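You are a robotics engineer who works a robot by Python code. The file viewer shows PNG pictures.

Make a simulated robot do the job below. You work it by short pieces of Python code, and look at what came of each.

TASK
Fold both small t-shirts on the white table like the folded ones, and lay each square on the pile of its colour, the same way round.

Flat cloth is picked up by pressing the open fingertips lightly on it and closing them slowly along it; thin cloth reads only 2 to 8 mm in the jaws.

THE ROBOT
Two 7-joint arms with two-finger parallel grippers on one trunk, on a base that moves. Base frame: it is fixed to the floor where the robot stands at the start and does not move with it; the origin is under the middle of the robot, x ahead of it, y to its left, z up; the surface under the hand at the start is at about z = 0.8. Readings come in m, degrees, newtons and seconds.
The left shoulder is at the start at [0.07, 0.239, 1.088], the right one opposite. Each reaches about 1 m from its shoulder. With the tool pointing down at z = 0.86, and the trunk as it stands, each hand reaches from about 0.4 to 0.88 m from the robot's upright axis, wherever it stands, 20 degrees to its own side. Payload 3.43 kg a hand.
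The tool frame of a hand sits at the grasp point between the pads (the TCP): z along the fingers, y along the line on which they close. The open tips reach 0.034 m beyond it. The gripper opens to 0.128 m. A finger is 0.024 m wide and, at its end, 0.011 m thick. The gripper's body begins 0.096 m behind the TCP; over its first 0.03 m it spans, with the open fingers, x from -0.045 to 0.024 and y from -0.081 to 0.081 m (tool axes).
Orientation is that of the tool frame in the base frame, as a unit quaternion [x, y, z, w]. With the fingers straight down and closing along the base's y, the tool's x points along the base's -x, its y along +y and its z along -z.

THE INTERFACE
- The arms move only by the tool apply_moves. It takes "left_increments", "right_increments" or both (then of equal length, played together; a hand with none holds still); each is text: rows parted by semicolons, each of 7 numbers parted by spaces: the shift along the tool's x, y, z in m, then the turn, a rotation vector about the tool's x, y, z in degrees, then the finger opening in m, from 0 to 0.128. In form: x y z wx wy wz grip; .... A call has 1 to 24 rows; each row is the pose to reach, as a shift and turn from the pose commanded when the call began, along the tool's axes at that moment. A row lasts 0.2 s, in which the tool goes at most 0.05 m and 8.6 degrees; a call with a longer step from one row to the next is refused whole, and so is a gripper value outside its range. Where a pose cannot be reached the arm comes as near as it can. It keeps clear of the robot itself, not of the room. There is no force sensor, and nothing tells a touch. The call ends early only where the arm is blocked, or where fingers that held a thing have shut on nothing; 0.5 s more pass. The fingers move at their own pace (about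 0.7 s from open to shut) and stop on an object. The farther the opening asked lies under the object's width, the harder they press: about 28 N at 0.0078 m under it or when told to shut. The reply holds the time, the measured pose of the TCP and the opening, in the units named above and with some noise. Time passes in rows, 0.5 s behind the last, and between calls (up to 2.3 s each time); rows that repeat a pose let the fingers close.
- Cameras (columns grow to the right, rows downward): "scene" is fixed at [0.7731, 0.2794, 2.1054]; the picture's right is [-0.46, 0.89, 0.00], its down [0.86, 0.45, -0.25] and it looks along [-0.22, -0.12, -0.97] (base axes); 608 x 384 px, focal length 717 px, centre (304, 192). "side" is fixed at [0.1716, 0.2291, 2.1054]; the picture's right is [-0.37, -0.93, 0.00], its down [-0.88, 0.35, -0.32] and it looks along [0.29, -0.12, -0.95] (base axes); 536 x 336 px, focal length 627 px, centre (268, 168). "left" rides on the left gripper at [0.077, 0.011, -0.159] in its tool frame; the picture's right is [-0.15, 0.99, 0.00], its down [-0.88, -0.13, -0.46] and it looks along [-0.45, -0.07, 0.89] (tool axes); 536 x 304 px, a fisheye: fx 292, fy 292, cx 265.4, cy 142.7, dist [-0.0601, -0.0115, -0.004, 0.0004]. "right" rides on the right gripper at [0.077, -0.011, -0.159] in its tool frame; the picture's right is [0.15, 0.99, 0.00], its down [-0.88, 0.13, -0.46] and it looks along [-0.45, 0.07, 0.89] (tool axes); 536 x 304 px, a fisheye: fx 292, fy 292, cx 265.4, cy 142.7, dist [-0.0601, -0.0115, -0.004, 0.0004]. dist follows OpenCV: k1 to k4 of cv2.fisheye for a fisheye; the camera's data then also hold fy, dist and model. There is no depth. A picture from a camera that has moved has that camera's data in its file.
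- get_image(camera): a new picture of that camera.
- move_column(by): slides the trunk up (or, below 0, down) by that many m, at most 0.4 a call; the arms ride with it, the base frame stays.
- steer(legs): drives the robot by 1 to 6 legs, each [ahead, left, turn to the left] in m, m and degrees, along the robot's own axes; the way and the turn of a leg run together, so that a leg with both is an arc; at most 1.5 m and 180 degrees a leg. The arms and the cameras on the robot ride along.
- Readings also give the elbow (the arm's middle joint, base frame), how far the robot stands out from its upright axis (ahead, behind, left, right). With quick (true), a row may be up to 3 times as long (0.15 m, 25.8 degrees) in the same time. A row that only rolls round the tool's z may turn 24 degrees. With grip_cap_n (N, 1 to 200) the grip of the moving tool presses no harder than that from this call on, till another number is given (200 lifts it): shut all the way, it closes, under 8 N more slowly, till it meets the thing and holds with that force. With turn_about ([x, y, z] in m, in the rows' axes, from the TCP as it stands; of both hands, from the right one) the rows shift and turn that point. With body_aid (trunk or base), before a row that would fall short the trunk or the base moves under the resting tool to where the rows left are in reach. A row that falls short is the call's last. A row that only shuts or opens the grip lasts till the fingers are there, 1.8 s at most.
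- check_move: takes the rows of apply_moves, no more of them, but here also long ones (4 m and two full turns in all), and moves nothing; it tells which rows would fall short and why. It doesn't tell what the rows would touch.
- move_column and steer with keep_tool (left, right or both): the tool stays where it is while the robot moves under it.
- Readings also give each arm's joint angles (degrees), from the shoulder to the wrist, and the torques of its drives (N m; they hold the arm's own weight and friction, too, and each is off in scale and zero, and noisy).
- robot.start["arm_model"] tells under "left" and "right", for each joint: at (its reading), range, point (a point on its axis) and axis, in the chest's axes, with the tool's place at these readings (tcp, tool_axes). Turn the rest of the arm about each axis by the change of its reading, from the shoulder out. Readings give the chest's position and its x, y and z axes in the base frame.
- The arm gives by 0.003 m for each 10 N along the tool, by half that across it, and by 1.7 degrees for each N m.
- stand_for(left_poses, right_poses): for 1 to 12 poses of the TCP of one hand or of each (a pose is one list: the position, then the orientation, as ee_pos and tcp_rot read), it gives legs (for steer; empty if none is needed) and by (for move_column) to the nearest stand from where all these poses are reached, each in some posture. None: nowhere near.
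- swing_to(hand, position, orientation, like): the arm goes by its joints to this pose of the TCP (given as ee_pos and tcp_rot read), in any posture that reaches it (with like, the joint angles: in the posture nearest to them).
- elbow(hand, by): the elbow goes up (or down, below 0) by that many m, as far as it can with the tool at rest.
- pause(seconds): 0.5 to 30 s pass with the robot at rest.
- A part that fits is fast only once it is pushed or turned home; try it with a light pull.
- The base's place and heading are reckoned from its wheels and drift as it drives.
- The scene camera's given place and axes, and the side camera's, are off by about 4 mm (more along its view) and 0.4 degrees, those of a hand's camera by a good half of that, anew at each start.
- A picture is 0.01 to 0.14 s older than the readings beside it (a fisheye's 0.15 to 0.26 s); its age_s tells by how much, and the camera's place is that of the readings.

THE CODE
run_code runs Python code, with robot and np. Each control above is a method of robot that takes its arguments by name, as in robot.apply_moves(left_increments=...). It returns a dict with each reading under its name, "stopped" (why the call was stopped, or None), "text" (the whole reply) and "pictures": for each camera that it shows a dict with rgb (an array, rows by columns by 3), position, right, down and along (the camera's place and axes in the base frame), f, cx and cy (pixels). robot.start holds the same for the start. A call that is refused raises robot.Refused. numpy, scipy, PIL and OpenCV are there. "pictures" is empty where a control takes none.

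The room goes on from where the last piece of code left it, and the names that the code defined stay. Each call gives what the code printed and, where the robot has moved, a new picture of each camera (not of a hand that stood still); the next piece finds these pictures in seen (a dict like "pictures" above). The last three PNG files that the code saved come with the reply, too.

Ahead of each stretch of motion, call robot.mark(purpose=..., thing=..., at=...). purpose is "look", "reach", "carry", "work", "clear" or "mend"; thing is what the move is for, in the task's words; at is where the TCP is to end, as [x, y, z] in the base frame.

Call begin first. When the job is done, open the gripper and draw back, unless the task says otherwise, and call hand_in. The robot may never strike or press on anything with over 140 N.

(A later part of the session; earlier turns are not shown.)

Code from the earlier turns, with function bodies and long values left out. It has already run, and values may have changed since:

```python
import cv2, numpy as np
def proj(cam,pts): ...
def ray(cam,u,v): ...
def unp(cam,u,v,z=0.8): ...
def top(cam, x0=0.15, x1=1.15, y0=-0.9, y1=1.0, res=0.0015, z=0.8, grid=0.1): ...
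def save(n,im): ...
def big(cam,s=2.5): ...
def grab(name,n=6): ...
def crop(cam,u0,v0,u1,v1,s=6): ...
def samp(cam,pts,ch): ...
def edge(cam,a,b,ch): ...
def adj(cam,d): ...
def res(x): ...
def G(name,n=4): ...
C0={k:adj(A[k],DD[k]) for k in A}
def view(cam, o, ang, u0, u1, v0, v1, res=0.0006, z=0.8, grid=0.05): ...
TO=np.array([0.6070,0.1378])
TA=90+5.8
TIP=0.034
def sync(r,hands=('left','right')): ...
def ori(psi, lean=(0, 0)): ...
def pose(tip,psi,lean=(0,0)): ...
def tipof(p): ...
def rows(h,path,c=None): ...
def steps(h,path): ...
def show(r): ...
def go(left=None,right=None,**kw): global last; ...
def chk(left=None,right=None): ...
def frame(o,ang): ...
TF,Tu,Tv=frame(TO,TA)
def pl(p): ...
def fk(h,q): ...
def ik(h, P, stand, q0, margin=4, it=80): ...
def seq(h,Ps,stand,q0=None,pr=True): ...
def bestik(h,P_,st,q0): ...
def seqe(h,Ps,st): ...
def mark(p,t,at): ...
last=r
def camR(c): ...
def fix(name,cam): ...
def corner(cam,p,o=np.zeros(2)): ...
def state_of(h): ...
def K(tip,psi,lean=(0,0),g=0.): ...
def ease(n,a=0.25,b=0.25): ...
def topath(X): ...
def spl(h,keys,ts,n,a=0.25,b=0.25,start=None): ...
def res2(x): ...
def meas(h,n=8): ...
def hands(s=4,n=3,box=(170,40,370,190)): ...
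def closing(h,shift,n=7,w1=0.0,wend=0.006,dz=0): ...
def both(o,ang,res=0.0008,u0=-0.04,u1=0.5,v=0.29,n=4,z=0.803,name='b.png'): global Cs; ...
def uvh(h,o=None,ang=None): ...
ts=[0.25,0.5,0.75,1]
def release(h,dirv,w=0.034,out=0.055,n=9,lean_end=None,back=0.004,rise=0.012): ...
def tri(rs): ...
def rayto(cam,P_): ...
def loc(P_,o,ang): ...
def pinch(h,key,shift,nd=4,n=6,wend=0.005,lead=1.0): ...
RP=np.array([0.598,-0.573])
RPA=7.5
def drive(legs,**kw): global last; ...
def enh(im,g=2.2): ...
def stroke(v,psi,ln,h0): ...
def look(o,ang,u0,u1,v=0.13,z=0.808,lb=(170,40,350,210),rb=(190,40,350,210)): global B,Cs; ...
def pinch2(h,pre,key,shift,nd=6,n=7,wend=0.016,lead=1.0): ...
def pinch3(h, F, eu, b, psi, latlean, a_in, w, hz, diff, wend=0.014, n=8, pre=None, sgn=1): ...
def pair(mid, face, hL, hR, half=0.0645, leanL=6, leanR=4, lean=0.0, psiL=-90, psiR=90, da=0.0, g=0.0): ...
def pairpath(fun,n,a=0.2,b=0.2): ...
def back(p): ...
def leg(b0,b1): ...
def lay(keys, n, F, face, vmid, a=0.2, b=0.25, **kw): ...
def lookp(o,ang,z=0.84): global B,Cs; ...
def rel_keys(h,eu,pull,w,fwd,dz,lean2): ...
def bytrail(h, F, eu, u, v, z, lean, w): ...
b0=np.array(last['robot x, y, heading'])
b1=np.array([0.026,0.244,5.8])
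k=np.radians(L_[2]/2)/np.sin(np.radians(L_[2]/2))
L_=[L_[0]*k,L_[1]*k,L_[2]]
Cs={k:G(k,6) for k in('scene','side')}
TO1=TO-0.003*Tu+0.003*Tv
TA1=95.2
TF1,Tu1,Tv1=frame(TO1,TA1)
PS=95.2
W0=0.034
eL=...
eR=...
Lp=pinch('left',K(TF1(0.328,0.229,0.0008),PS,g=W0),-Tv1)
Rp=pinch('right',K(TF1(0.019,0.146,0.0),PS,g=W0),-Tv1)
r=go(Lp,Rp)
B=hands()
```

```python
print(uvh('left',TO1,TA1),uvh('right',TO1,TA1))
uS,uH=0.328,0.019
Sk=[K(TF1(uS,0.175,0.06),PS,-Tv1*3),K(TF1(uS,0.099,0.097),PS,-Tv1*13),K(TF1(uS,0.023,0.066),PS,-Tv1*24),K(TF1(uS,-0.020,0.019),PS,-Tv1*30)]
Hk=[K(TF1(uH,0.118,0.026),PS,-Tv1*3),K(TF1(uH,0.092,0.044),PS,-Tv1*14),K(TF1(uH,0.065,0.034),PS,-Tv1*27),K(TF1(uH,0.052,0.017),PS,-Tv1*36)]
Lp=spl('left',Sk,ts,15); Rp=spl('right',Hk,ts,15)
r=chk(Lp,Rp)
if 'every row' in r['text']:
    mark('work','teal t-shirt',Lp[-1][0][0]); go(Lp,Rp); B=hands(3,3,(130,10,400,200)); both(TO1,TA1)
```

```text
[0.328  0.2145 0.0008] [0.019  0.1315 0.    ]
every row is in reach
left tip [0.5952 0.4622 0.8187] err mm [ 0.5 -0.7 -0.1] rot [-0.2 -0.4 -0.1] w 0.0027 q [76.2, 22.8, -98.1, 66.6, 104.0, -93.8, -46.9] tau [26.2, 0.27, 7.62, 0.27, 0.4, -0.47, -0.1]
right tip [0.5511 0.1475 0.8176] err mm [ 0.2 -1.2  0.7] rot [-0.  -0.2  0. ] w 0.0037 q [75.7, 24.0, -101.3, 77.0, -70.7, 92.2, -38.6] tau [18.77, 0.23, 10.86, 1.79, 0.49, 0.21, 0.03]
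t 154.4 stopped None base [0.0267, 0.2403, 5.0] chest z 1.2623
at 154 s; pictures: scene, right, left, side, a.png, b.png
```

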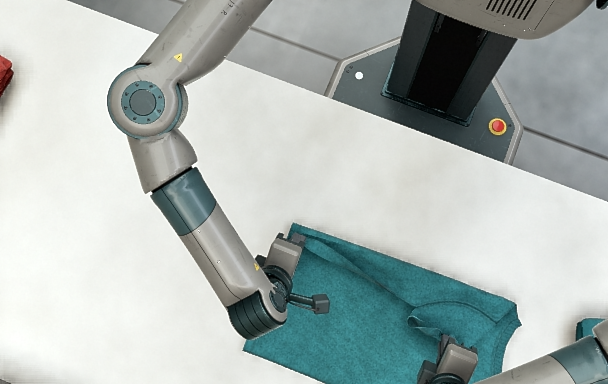

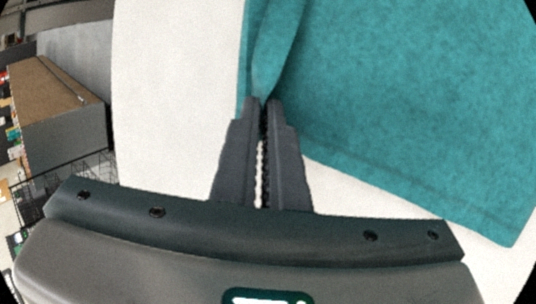

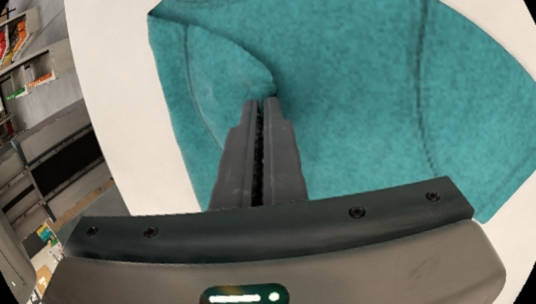

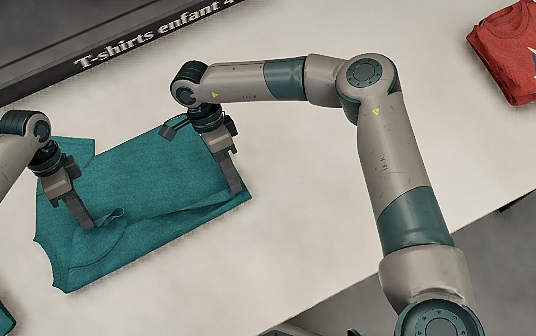

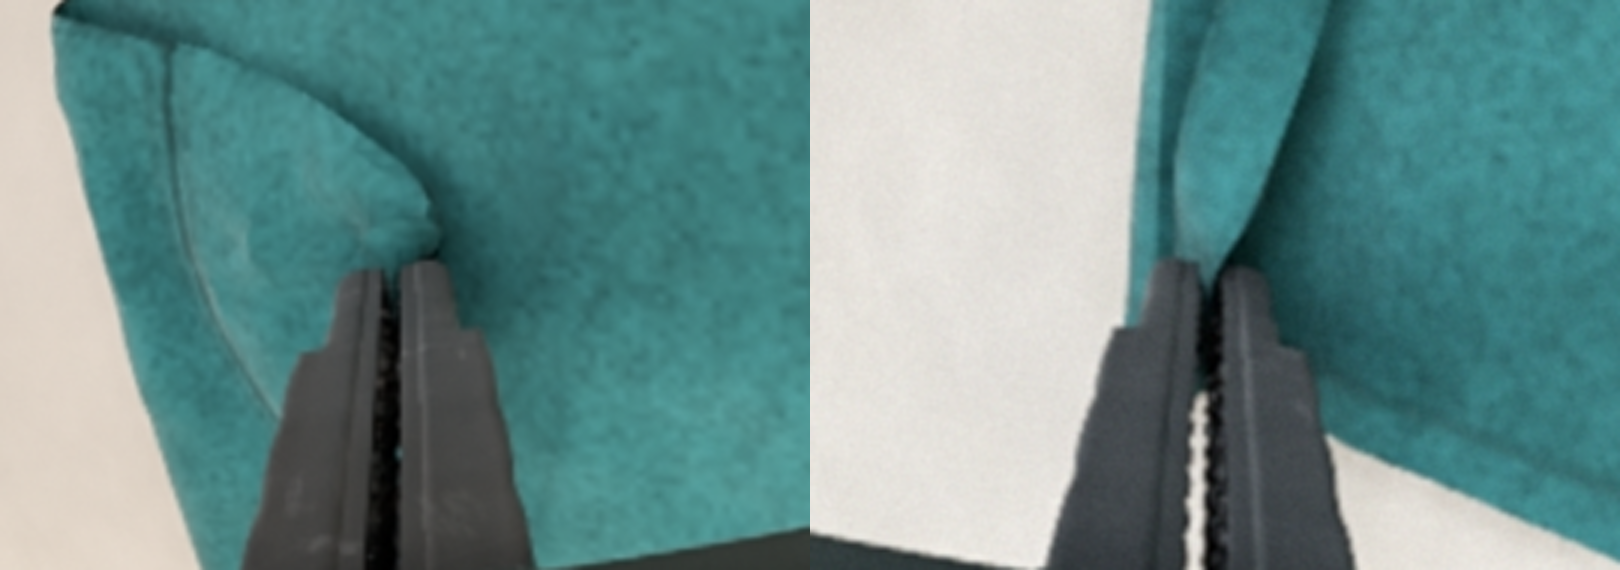

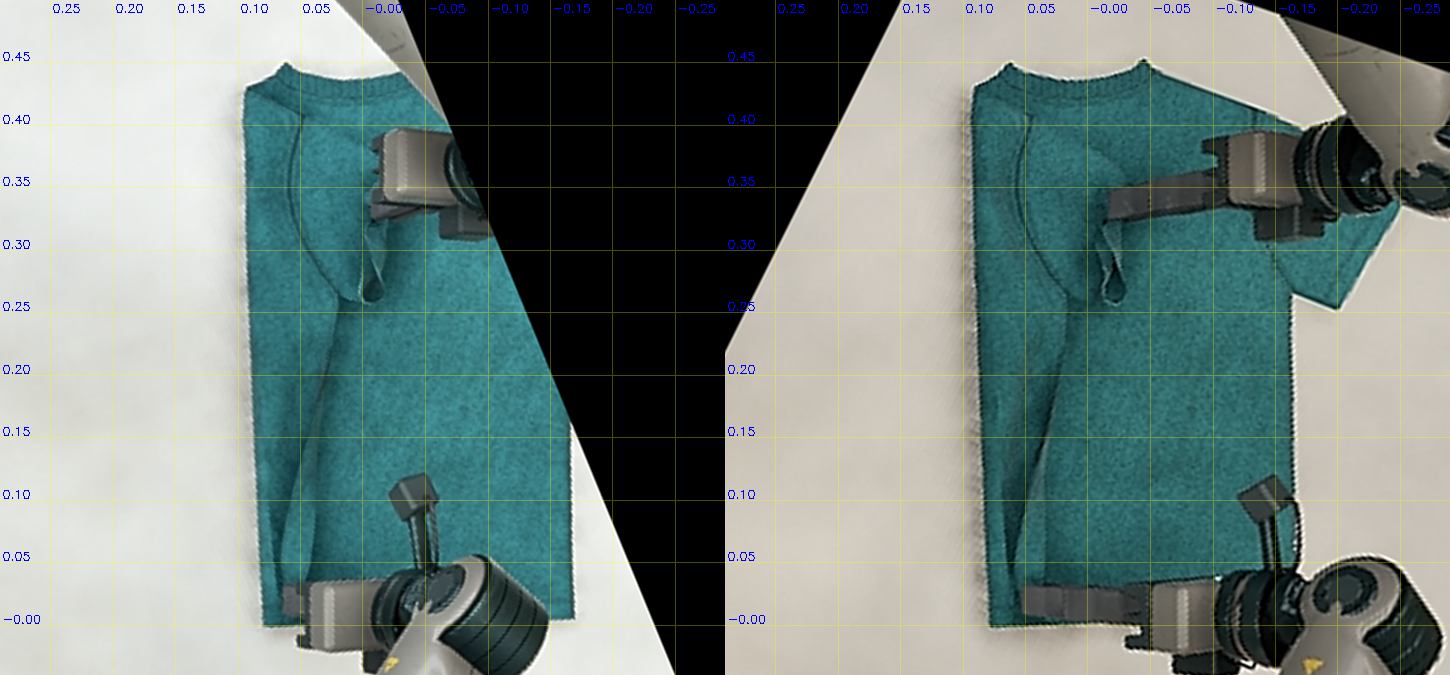

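```python
Lp=spl('left',[K(TF1(uS,-0.002,0.022),PS,-Tv1*16,0.042),K(TF1(uS,-0.021,0.0155),PS,-Tv1*3,0.042),K(TF1(uS,-0.085,0.013),PS,(0,0),0.042),K(TF1(uS+0.001,-0.16,0.03),PS,(0,0),0.038),K(TF1(0.33,-0.223,0.02),PS,(0,0),W0)],[0.2,0.36,0.6,0.8,1],20,0.08,0.15)
s=state_of('right'); l=np.radians(36); d=np.r_[-Tv1,0]; upv=-d*np.cos(l)+np.array([0,0,1])*np.sin(l)
k1=s.copy(); k1[6]=0.034; k1[:3]+=upv*0.0145-d*0.005-np.array([0,0,0.003]); k2=k1.copy(); k2[:3]+=d*0.053; k2[4:6]=-Tv1*25
Rp=spl('right',[k1,k2,K(TF1(0.02,-0.07,0.034),PS,-Tv1*10,W0),K(TF1(0.02,-0.144,0.02),PS,(0,0),W0)],[0.2,0.48,0.75,1],20,0.08,0.15)
print(steps('left',Lp),steps('right',Rp)); r=chk(Lp,Rp)
if 'every row' in r['text']:
    mark('reach','teal t-shirt',Lp[-1][0][0]); go(Lp,Rp); B=hands(3,4,(60,0,330,200)); both(TO1,TA1)
    save('c.png',np.hstack([view(B['left'],TO1,TA1,0.24,0.42,-0.3,-0.1,0.0003,z=0.802,grid=0.02),view(B['right'],TO1,TA1,-0.06,0.12,-0.25,-0.05,0.0003,z=0.802,grid=0.02)]))
```

```text
(np.float64(0.02271476255759092), np.float64(5.35904444873261)) (np.float64(0.017309793639875625), np.float64(3.2583400069752204))
every row is in reach
left tip [0.7973 0.4833 0.8204] err mm [0.7 0.  0.4] rot [-0.2 -0.1 -0.3] w 0.0357 q [78.5, 14.4, -95.2, 45.1, 87.6, -76.0, -58.6] tau [30.0, 0.23, 6.11, 0.12, -0.08, -0.1, -0.03]
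right tip [0.7462 0.1665 0.8202] err mm [ 0.4 -0.9  0.2] rot [-0.1  0.2 -0. ] w 0.0338 q [81.1, 21.7, -101.5, 71.3, -93.5, 73.3, -39.1] tau [20.06, -0.05, 11.27, 0.47, 0.0, -0.06, 0.04]
t 159.6 stopped None base [0.0267, 0.2403, 5.0] chest z 1.2623
at 160 s; pictures: scene, right, left, side, a.png, b.png, c.png
```

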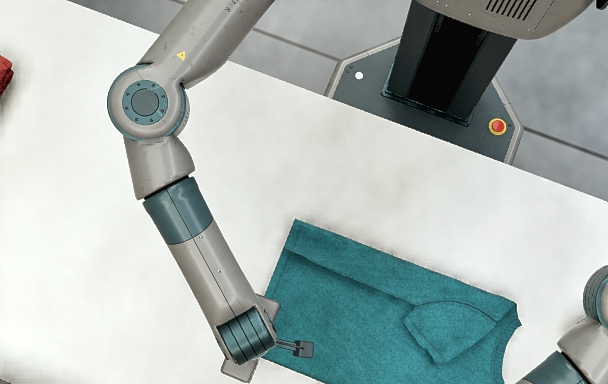

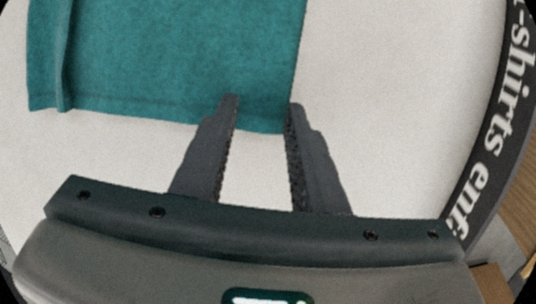

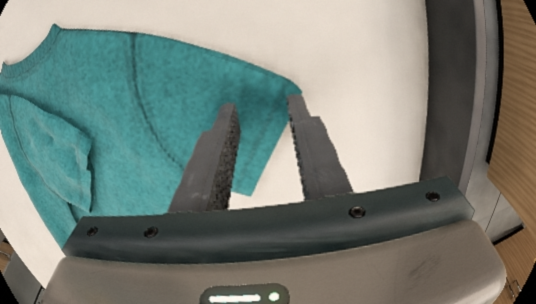

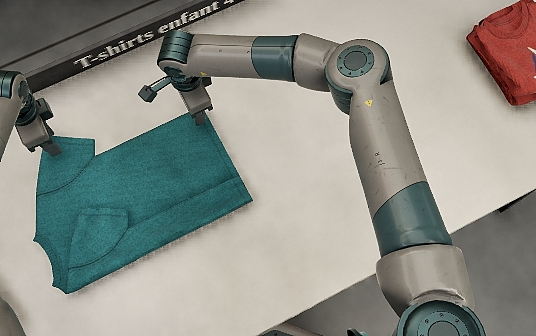

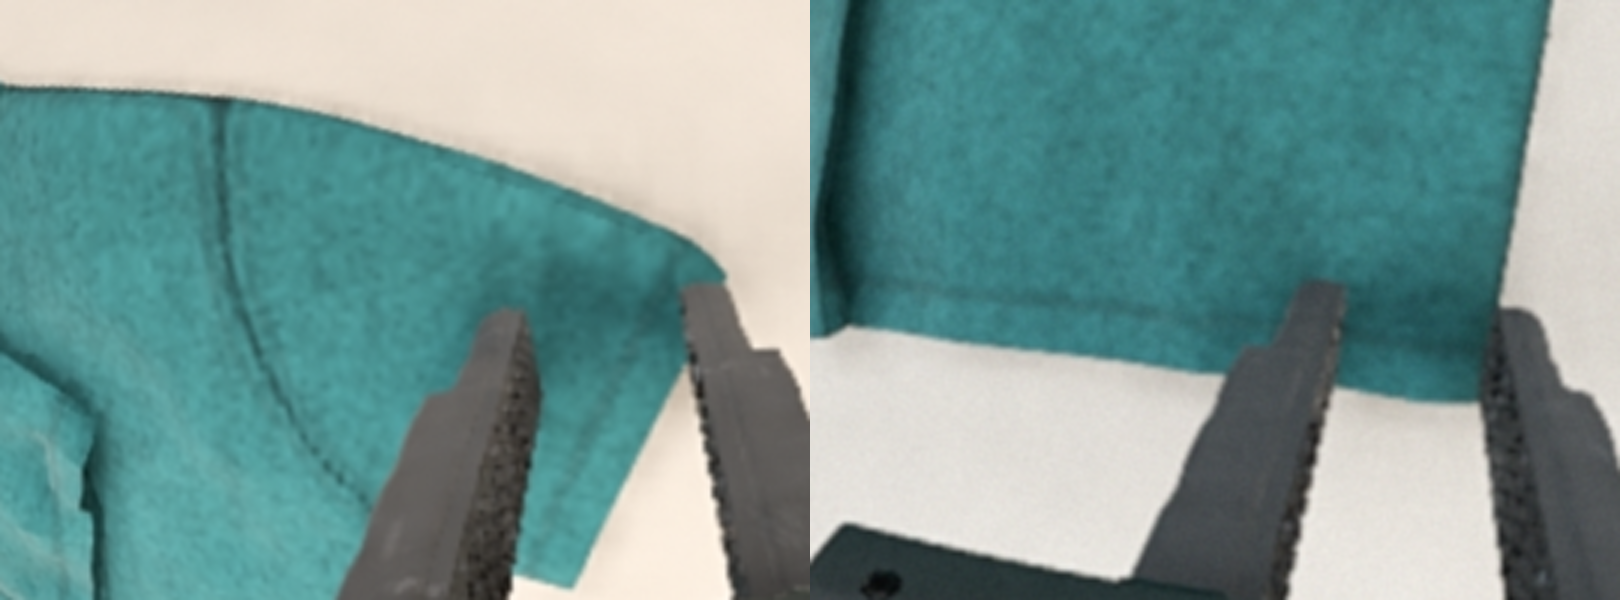

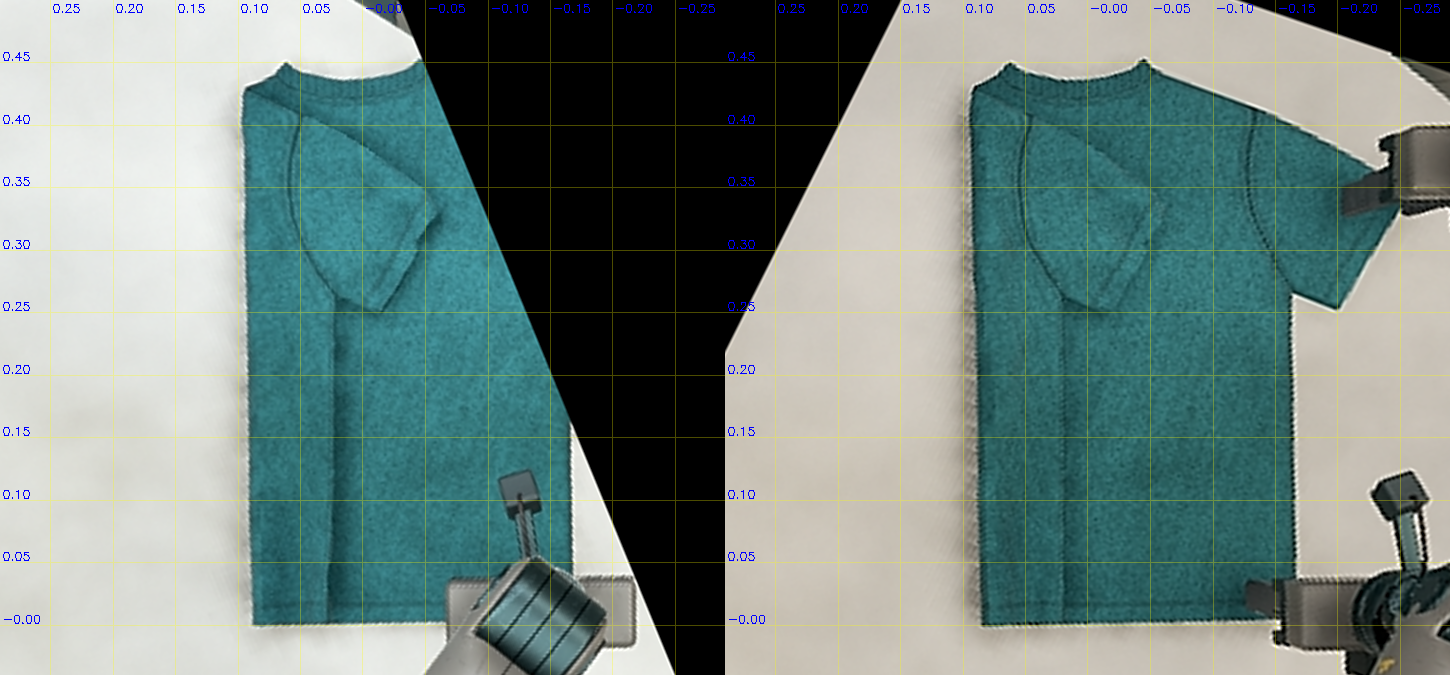

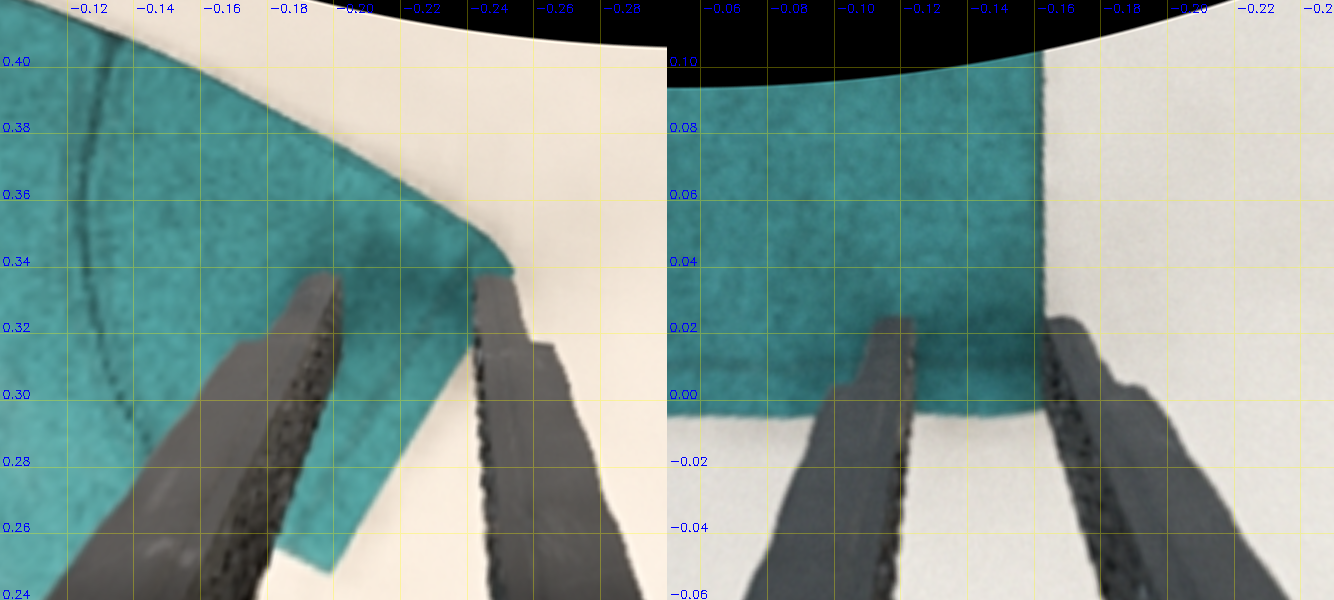

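```python
Lp=pinch('left',K(TF1(0.33,-0.223,0.0001),PS,g=W0),Tv1); Rp=pinch('right',K(TF1(0.018,-0.141,0.0),PS,g=W0),Tv1)
Cp=Cs; r=go(Lp,Rp); B=hands(); both(TO1,TA1); print(uvh('left',TO1,TA1),uvh('right',TO1,TA1))
```

```text
left tip [0.7829 0.4816 0.8025] err mm [ 0.7 -0.5  2.4] rot [-0.1 -0.1 -0. ] w 0.0034 q [76.9, 16.0, -95.2, 49.0, 86.0, -74.8, -55.8] tau [25.47, 0.82, 5.43, 0.33, -0.05, -0.06, 0.06]
right tip [0.7292 0.1636 0.8026] err mm [ 0.4 -0.3  2.6] rot [ 0.  -0.2  0.2] w 0.0041 q [79.7, 23.1, -102.2, 74.7, -95.4, 71.7, -36.7] tau [18.0, -0.05, 9.57, 0.85, 0.17, -0.02, 0.01]
t 162.6 stopped None base [0.0267, 0.2403, 5.0] chest z 1.2624
[ 3.300e-01 -2.085e-01  1.000e-04] [ 0.018  -0.1265  0.    ]
at 163 s; pictures: scene, right, left, side, a.png, b.png
```

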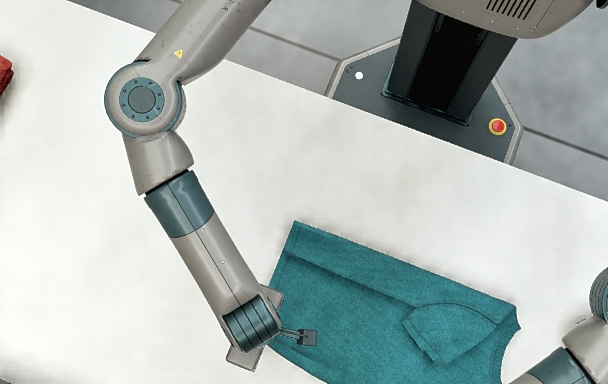

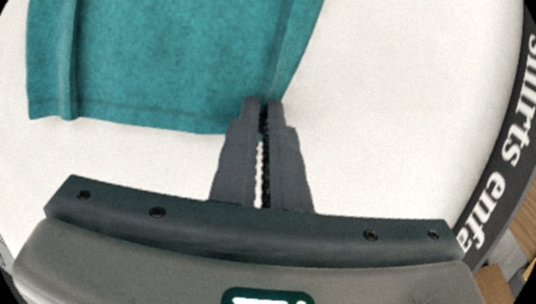

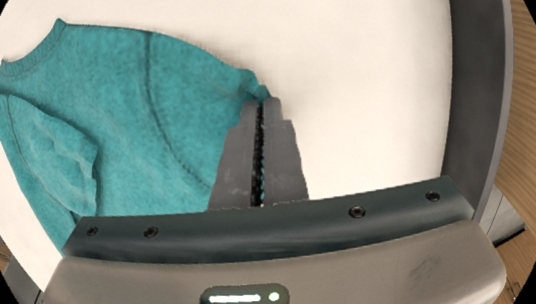

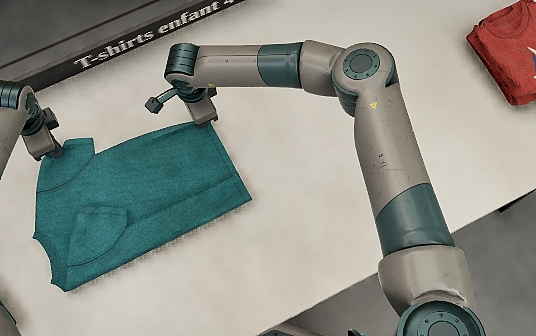

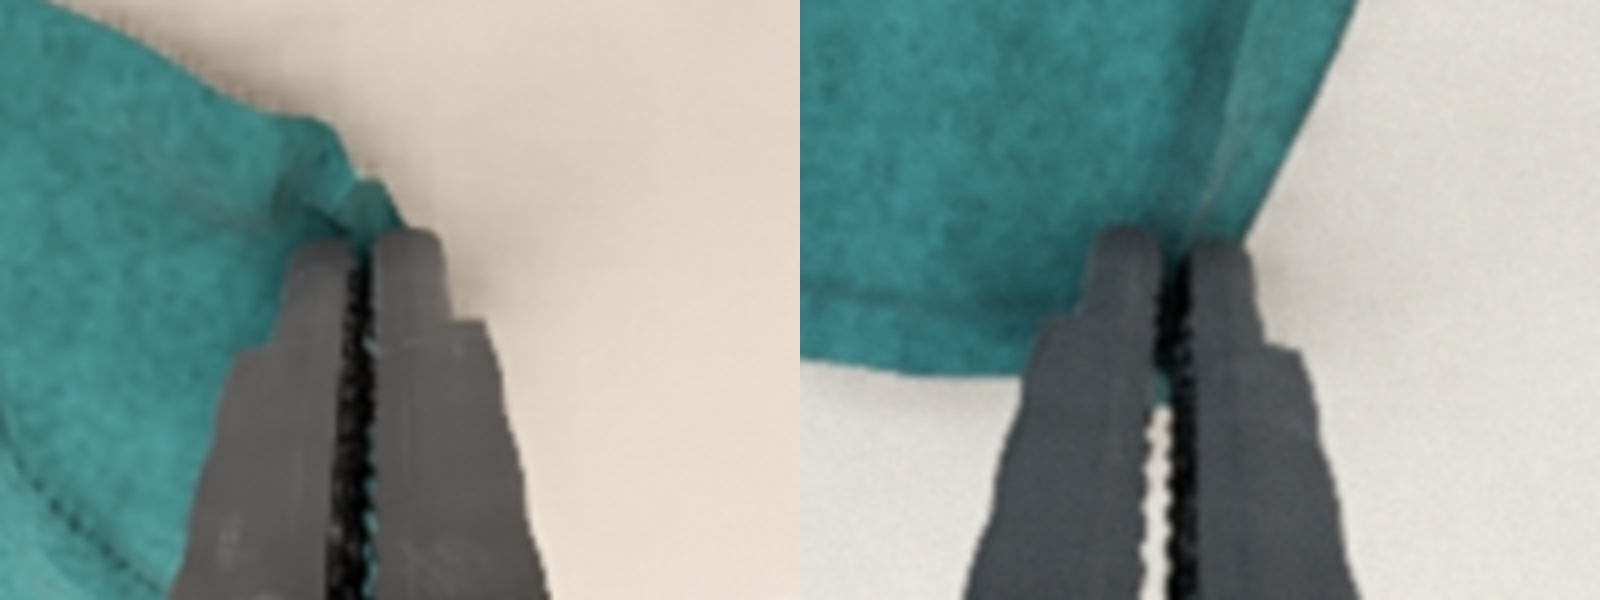

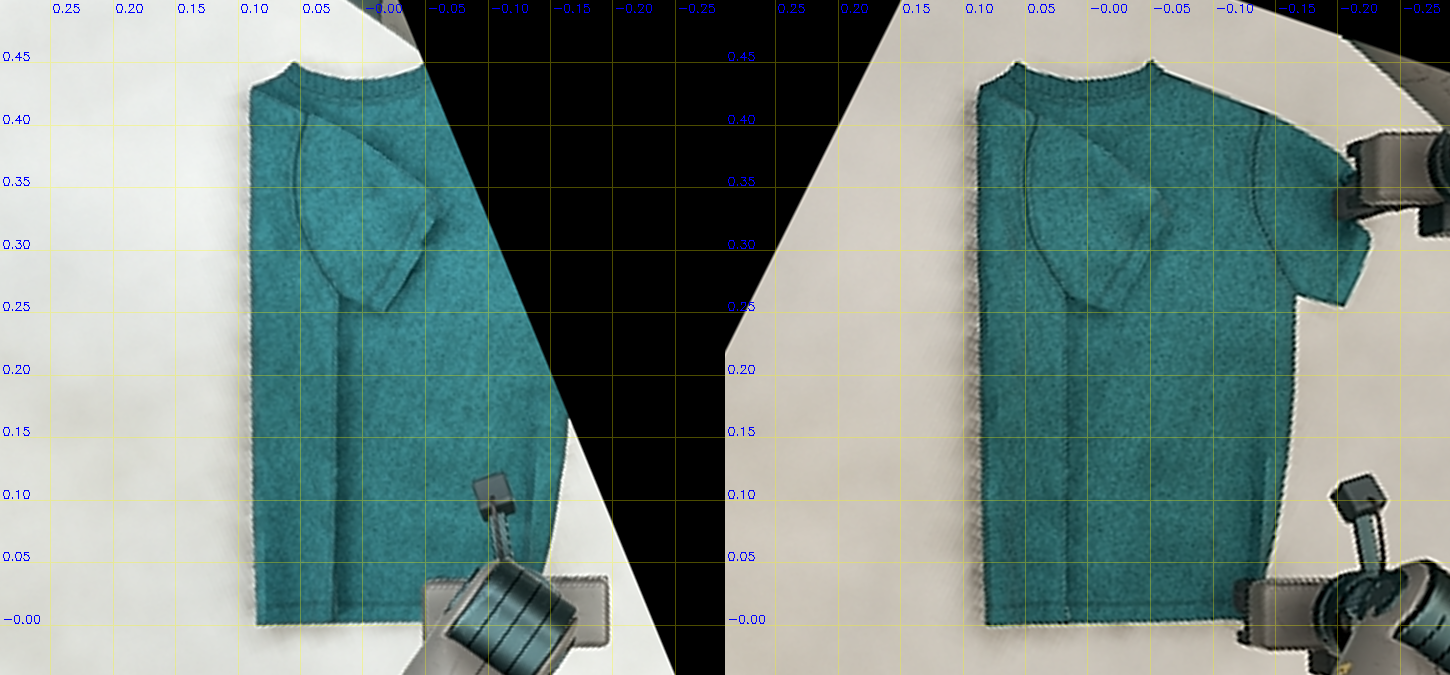

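```python
uS,uH=0.33,0.018
Sk=[K(TF1(uS,-0.17,0.059),PS,Tv1*3),K(TF1(uS,-0.097,0.095),PS,Tv1*13),K(TF1(uS,-0.024,0.066),PS,Tv1*24),K(TF1(uS,0.0165,0.021),PS,Tv1*30)]
Hk=[K(TF1(uH,-0.115,0.025),PS,Tv1*3),K(TF1(uH,-0.091,0.041),PS,Tv1*14),K(TF1(uH,-0.068,0.032),PS,Tv1*27),K(TF1(uH,-0.057,0.017),PS,Tv1*36)]
Lp=spl('left',Sk,ts,15); Rp=spl('right',Hk,ts,15)
r=chk(Lp,Rp)
if 'every row' in r['text']:
    mark('work','teal t-shirt',Lp[-1][0][0]); r=go(Lp,Rp)
    if not r['stopped'] and min(r['left_width'],r['right_width'])>0.0015:
        Rp=release('right',Tv1,out=0.075,n=13,lean_end=20,back=0.004)
        Lp=spl('left',[K(TF1(uS,-0.0015,0.024),PS,Tv1*16,0.042),K(TF1(uS,0.0175,0.0175),PS,Tv1*3,0.042),K(TF1(uS,0.078,0.0155),PS,(0,0),0.042),K(TF1(uS,0.10,0.04),PS,(0,0),0.042)],[0.28,0.5,0.82,1],13,0.1,0.2)
        r=chk(Lp,Rp)
        if 'every row' in r['text']: mark('clear','teal t-shirt',Lp[-1][0][0]); go(Lp,Rp)
    B=hands(3,3,(160,0,430,200)); both(TO1,TA1)
```

```text
every row is in reach
left tip [0.5582 0.4613 0.8209] err mm [ 0.3 -0.2 -0. ] rot [-0.3  0.   0. ] w 0.0032 q [73.0, 40.9, -107.8, 128.3, 30.6, -79.6, 9.7] tau [19.14, 2.3, 7.78, 2.27, -0.65, -0.03, -0.14]
right tip [0.6592 0.1568 0.8171] err mm [-0.3 -0.9  0.1] rot [ 0.1 -0.   0.1] w 0.0039 q [75.9, 34.3, -111.0, 117.8, -152.8, 74.6, 11.4] tau [15.32, 1.42, 10.62, 3.36, -0.84, 0.01, 0.07]
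t 166.8 stopped None base [0.0267, 0.2403, 5.0] chest z 1.2617
every row is in reach
left tip [0.4753 0.4536 0.8395] err mm [ 0.5 -0.4 -0.5] rot [-0.2 -0.   0.1] w 0.0422 q [80.2, 40.7, -104.6, 124.4, 71.3, -77.1, -3.0] tau [19.75, 1.17, 7.86, 2.28, -0.02, -0.05, -0.09]
right tip [0.6007 0.1515 0.8341] err mm [ 0.3 -0.8 -0.4] rot [-0.   0.   0.1] w 0.033 q [81.3, 35.2, -109.2, 120.9, -130.2, 74.3, 5.5] tau [15.98, 1.01, 11.39, 3.07, -0.31, -0.03, -0.03]
t 169.8 stopped None base [0.0267, 0.2403, 5.0] chest z 1.2627
at 170 s; pictures: scene, right, left, side, a.png, b.png
```

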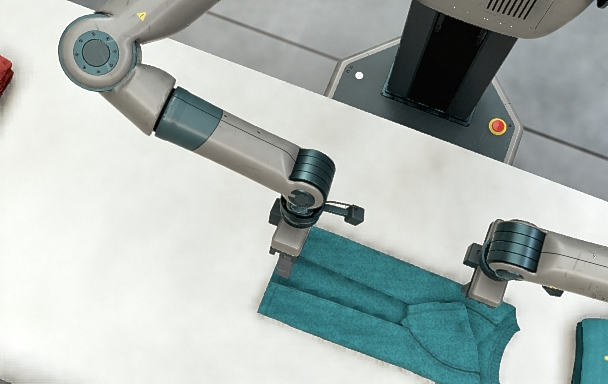

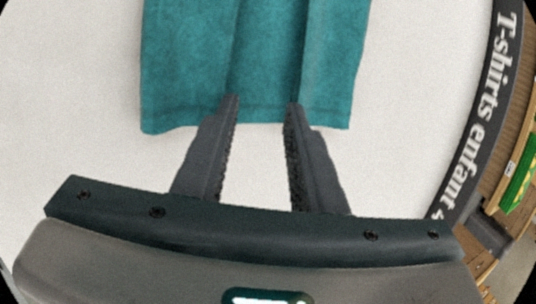

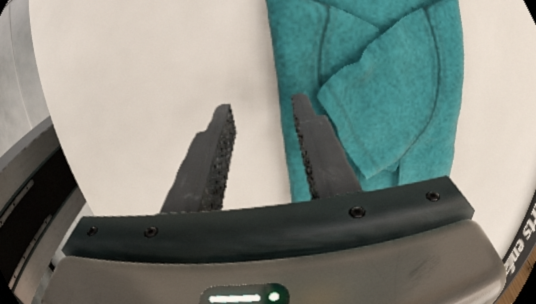

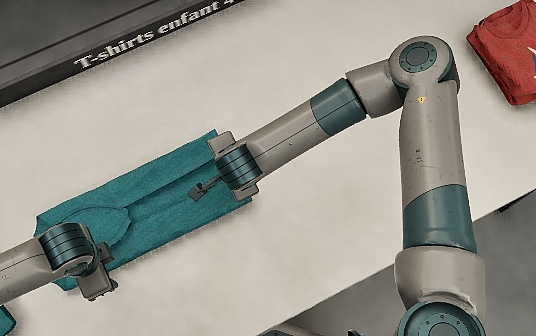

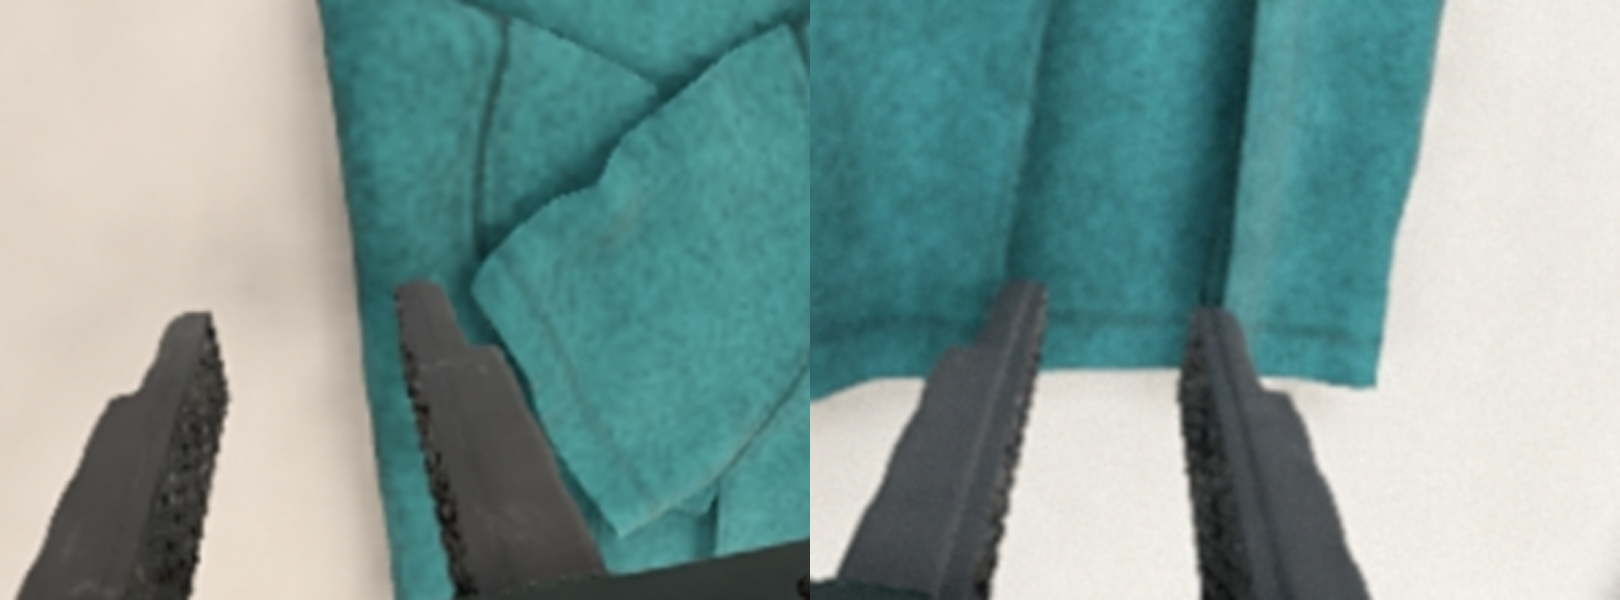

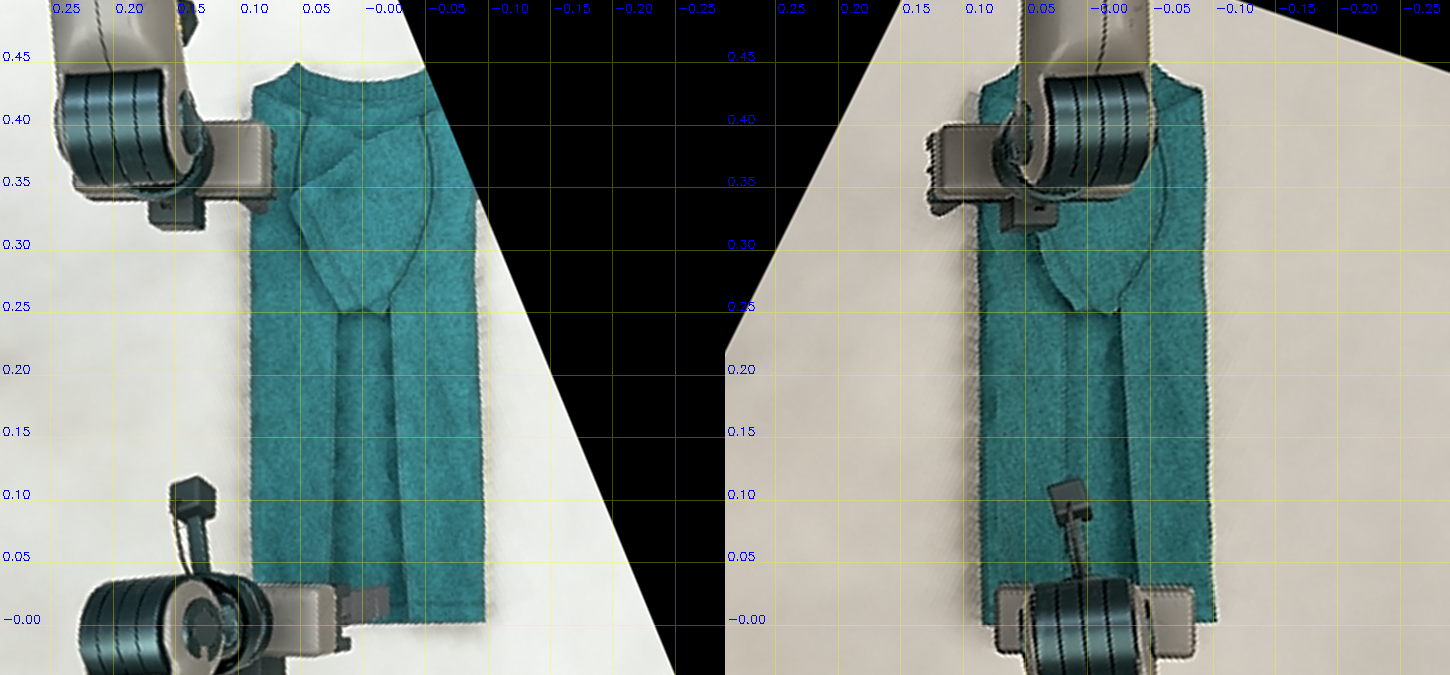

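```python
def handpts(h,P_):
    pts=[];sy=0.011 if h=='left' else -0.011
    for y in np.linspace(-0.07,0.07,7):
        for z in(-0.11,-0.14): pts.append((0.0,y,z,0.027))
    pts+=[(-0.03,0,-0.115,0.02),(0,0,-0.175,0.045),(0,0,-0.236,0.055),(0.08,sy,-0.168,0.022),(0.055,sy,-0.175,0.015),(0,0,-0.05,0.02),(0,0,0.0,0.018)]
    A_=np.array(pts); return P_[0]+P_[1].apply(A_[:,:3]),A_[:,3]
def clearance(Lp,Rp):
    m=[]
    for (a,_),(b,_) in zip(Lp,Rp):
        pa,ra=handpts('left',a); pb,rb=handpts('right',b); m.append((np.linalg.norm(pa[:,None]-pb[None],axis=2)-ra[:,None]-rb[None]).min())
    return np.round(m,3)
W1=0.034; P5=5.2
Rp=spl('right',[K(TF1(0.014,0.058,0.045),40,Tv1*13,W1),K(TF1(0.017,0.062,0.025),P5,Tv1*9,W1)],[0.6,1],17,0.2,0.2)
Lp=spl('left',[K(TF1(0.18,-0.045,0.075),38,-Tv1*3,W1),K(TF1(0.017,-0.066,0.025),P5,-Tv1*4,W1)],[0.6,1],17,0.2,0.2)
print(steps('left',Lp),steps('right',Rp),clearance(Lp,Rp))
eR=topath([K(TF1(0.02,0.062,0.003),P5,Tv1*9),K(TF1(0.15,0.062,0.127),P5,Tv1*9+Tu1*5)]); eL=topath([K(TF1(0.02,-0.066,0.003),P5,-Tv1*4),K(TF1(0.15,-0.066,0.127),P5,-Tv1*4+Tu1*5)])
r=chk(Lp+eL,Rp+eR)
if 'every row' in r['text'] and max(steps('left',Lp)[1],steps('right',Rp)[1])<8.5 and clearance(Lp,Rp).min()>0.015:
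    mark('reach','teal t-shirt',Lp[-1][0][0]); go(Lp,Rp); B=hands(3,4,(130,0,400,200))
    save('c.png',np.hstack([view(B[k],TO1,TA1,-0.05,0.12,-0.12,0.12,0.00035,z=0.805,grid=0.02) for k in B]))
```

```text
(np.float64(0.03184154155813609), np.float64(6.813591419736945)) (np.float64(0.00839416878160449), np.float64(6.4651107860456865)) [0.16  0.152 0.142 0.132 0.123 0.115 0.107 0.099 0.09  0.081 0.071 0.061
 0.05  0.039 0.032 0.029 0.029]
every row is in reach
left tip [0.6699 0.1567 0.825 ] err mm [ 1.2 -0.7 -0. ] rot [-0.  -0.2 -0. ] w 0.0352 q [79.3, -8.5, -100.9, 56.1, 89.5, -77.9, -114.6] tau [25.73, -2.83, 7.26, -0.08, -0.12, 0.03, -0.11]
right tip [0.5414 0.1448 0.8247] err mm [ 0.4 -0.9 -0.3] rot [-0.1  0.  -0.1] w 0.033 q [66.0, 37.5, -89.7, 122.8, -122.9, 87.7, 85.9] tau [14.38, 1.53, 10.91, 4.2, -0.26, -0.06, 0.04]
t 174.6 stopped None base [0.0267, 0.2403, 5.0] chest z 1.2625
at 175 s; pictures: scene, right, left, side, a.png, c.png
```

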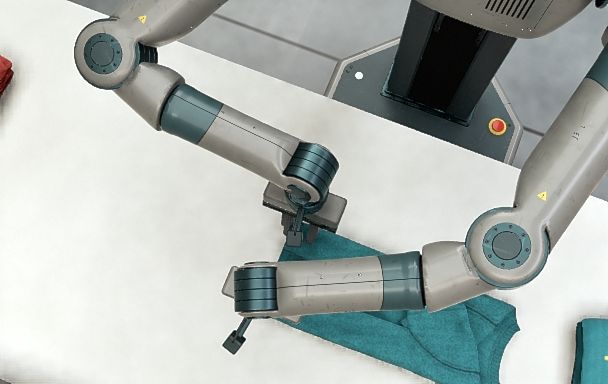

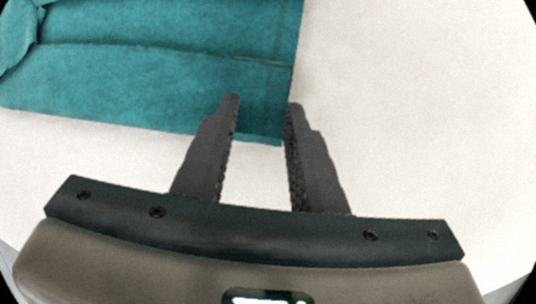

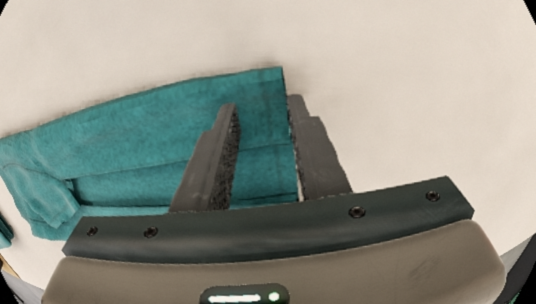

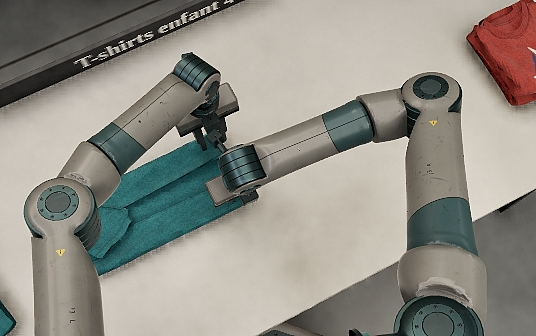

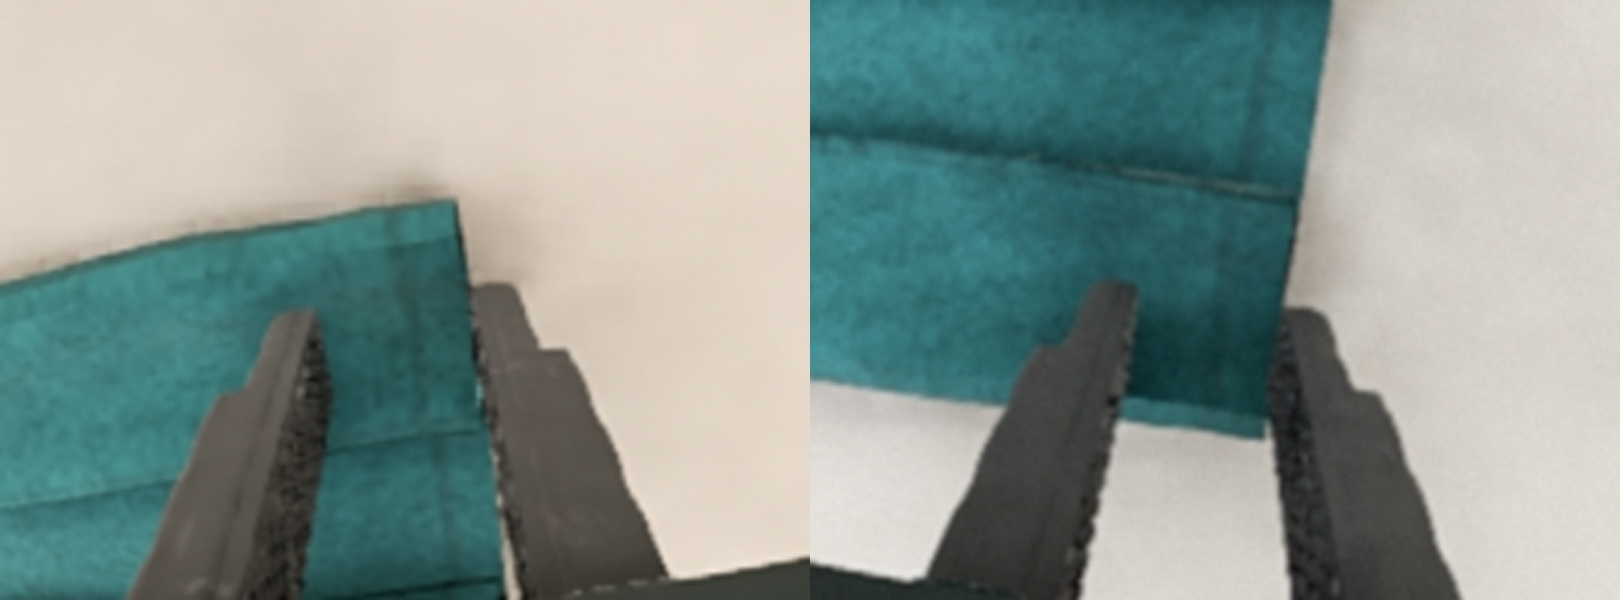

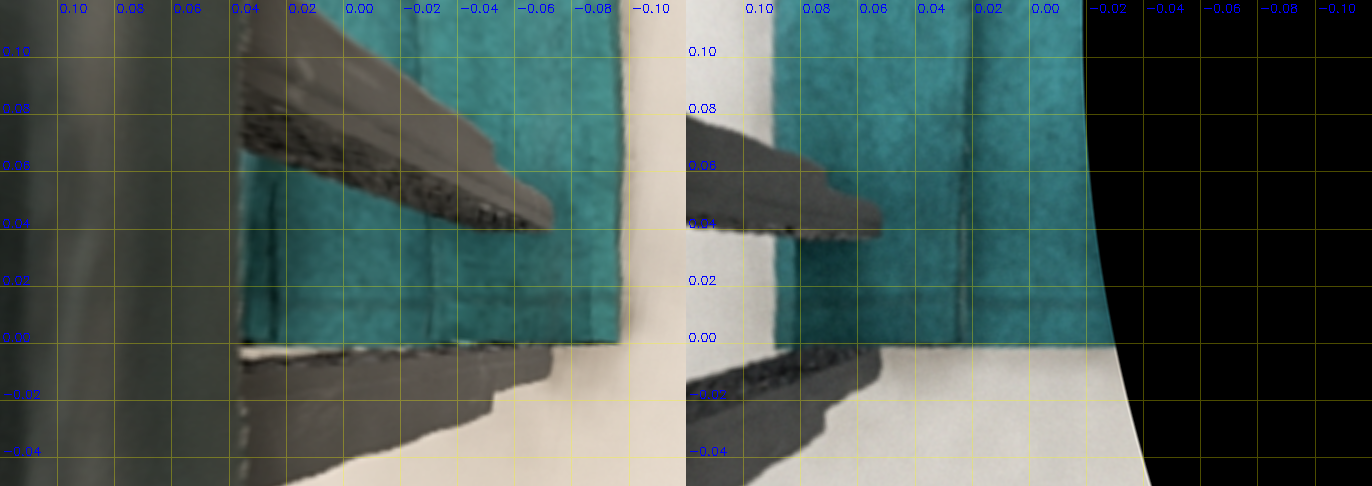

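```python
Rp=pinch('right',K(TF1(0.0215,0.061,0.004),P5,Tv1*9,g=W1),Tu1,wend=0.008,lead=1.5); Lp=pinch('left',K(TF1(0.022,-0.067,0.0026),P5,-Tv1*4,g=W1),Tu1,wend=0.008,lead=1.5)
r=go(Lp,Rp)
if min(r['left_width'],r['right_width'])>0.0062:
    Rp=spl('right',[K(TF1(0.074,0.0615,0.06),P5,Tv1*9),K(TF1(0.15,0.062,0.128),P5,Tv1*9+Tu1*5)],[0.45,1],10,0.35,0.3)
    Lp=spl('left',[K(TF1(0.074,-0.0665,0.059),P5,-Tv1*4),K(TF1(0.15,-0.066,0.127),P5,-Tv1*4+Tu1*5)],[0.45,1],10,0.35,0.3)
    r=chk(Lp,Rp)
    if 'every row' in r['text']: mark('work','teal t-shirt',TF1(0.385,-0.066,0.055)); go(Lp,Rp)
B={k:G(k,6) for k in('left','right')}; Bh=B
save('a.png',np.vstack([big(B['left'],2.2),big(B['right'],2.2)])); both(TO1,TA1)
```

```text
left tip [0.6688 0.1738 0.8059] err mm [ 1.  -1.6  3.3] rot [-0.2  0.1  0.2] w 0.0075 q [77.5, -6.6, -100.9, 56.8, 88.3, -76.8, -115.4] tau [22.69, -1.29, 4.08, -0.11, -0.32, -0.23, -0.03]
right tip [0.5404 0.1621 0.8064] err mm [-0.  -1.3  2.4] rot [ 0.1 -0.1 -0.1] w 0.0077 q [65.0, 34.8, -91.2, 120.4, -124.8, 86.7, 87.1] tau [13.14, 1.41, 8.77, 4.16, 0.21, -0.18, 0.02]
t 182.3 stopped None base [0.0267, 0.2403, 5.0] chest z 1.2626
every row is in reach
left tip [0.6565 0.2897 0.9274] err mm [0.1 0.1 0.4] rot [-0.3 -0.  -0.1] w 0.0073 q [87.2, 14.7, -95.7, 83.5, 93.4, -79.8, -111.7] tau [27.05, -0.41, 9.04, 0.48, -0.05, -0.01, -0.01]
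right tip [0.529  0.2778 0.9279] err mm [ 0.1 -0.5 -0.1] rot [0.1 0.2 0.2] w 0.0075 q [79.1, 15.6, -88.9, 116.6, -108.4, 99.4, 99.5] tau [16.33, -0.09, 11.81, 2.16, -0.25, 0.02, 0.02]
t 185.6 stopped None base [0.0267, 0.2403, 5.0] chest z 1.2626
at 186 s; pictures: scene, right, left, side, a.png, b.png
```

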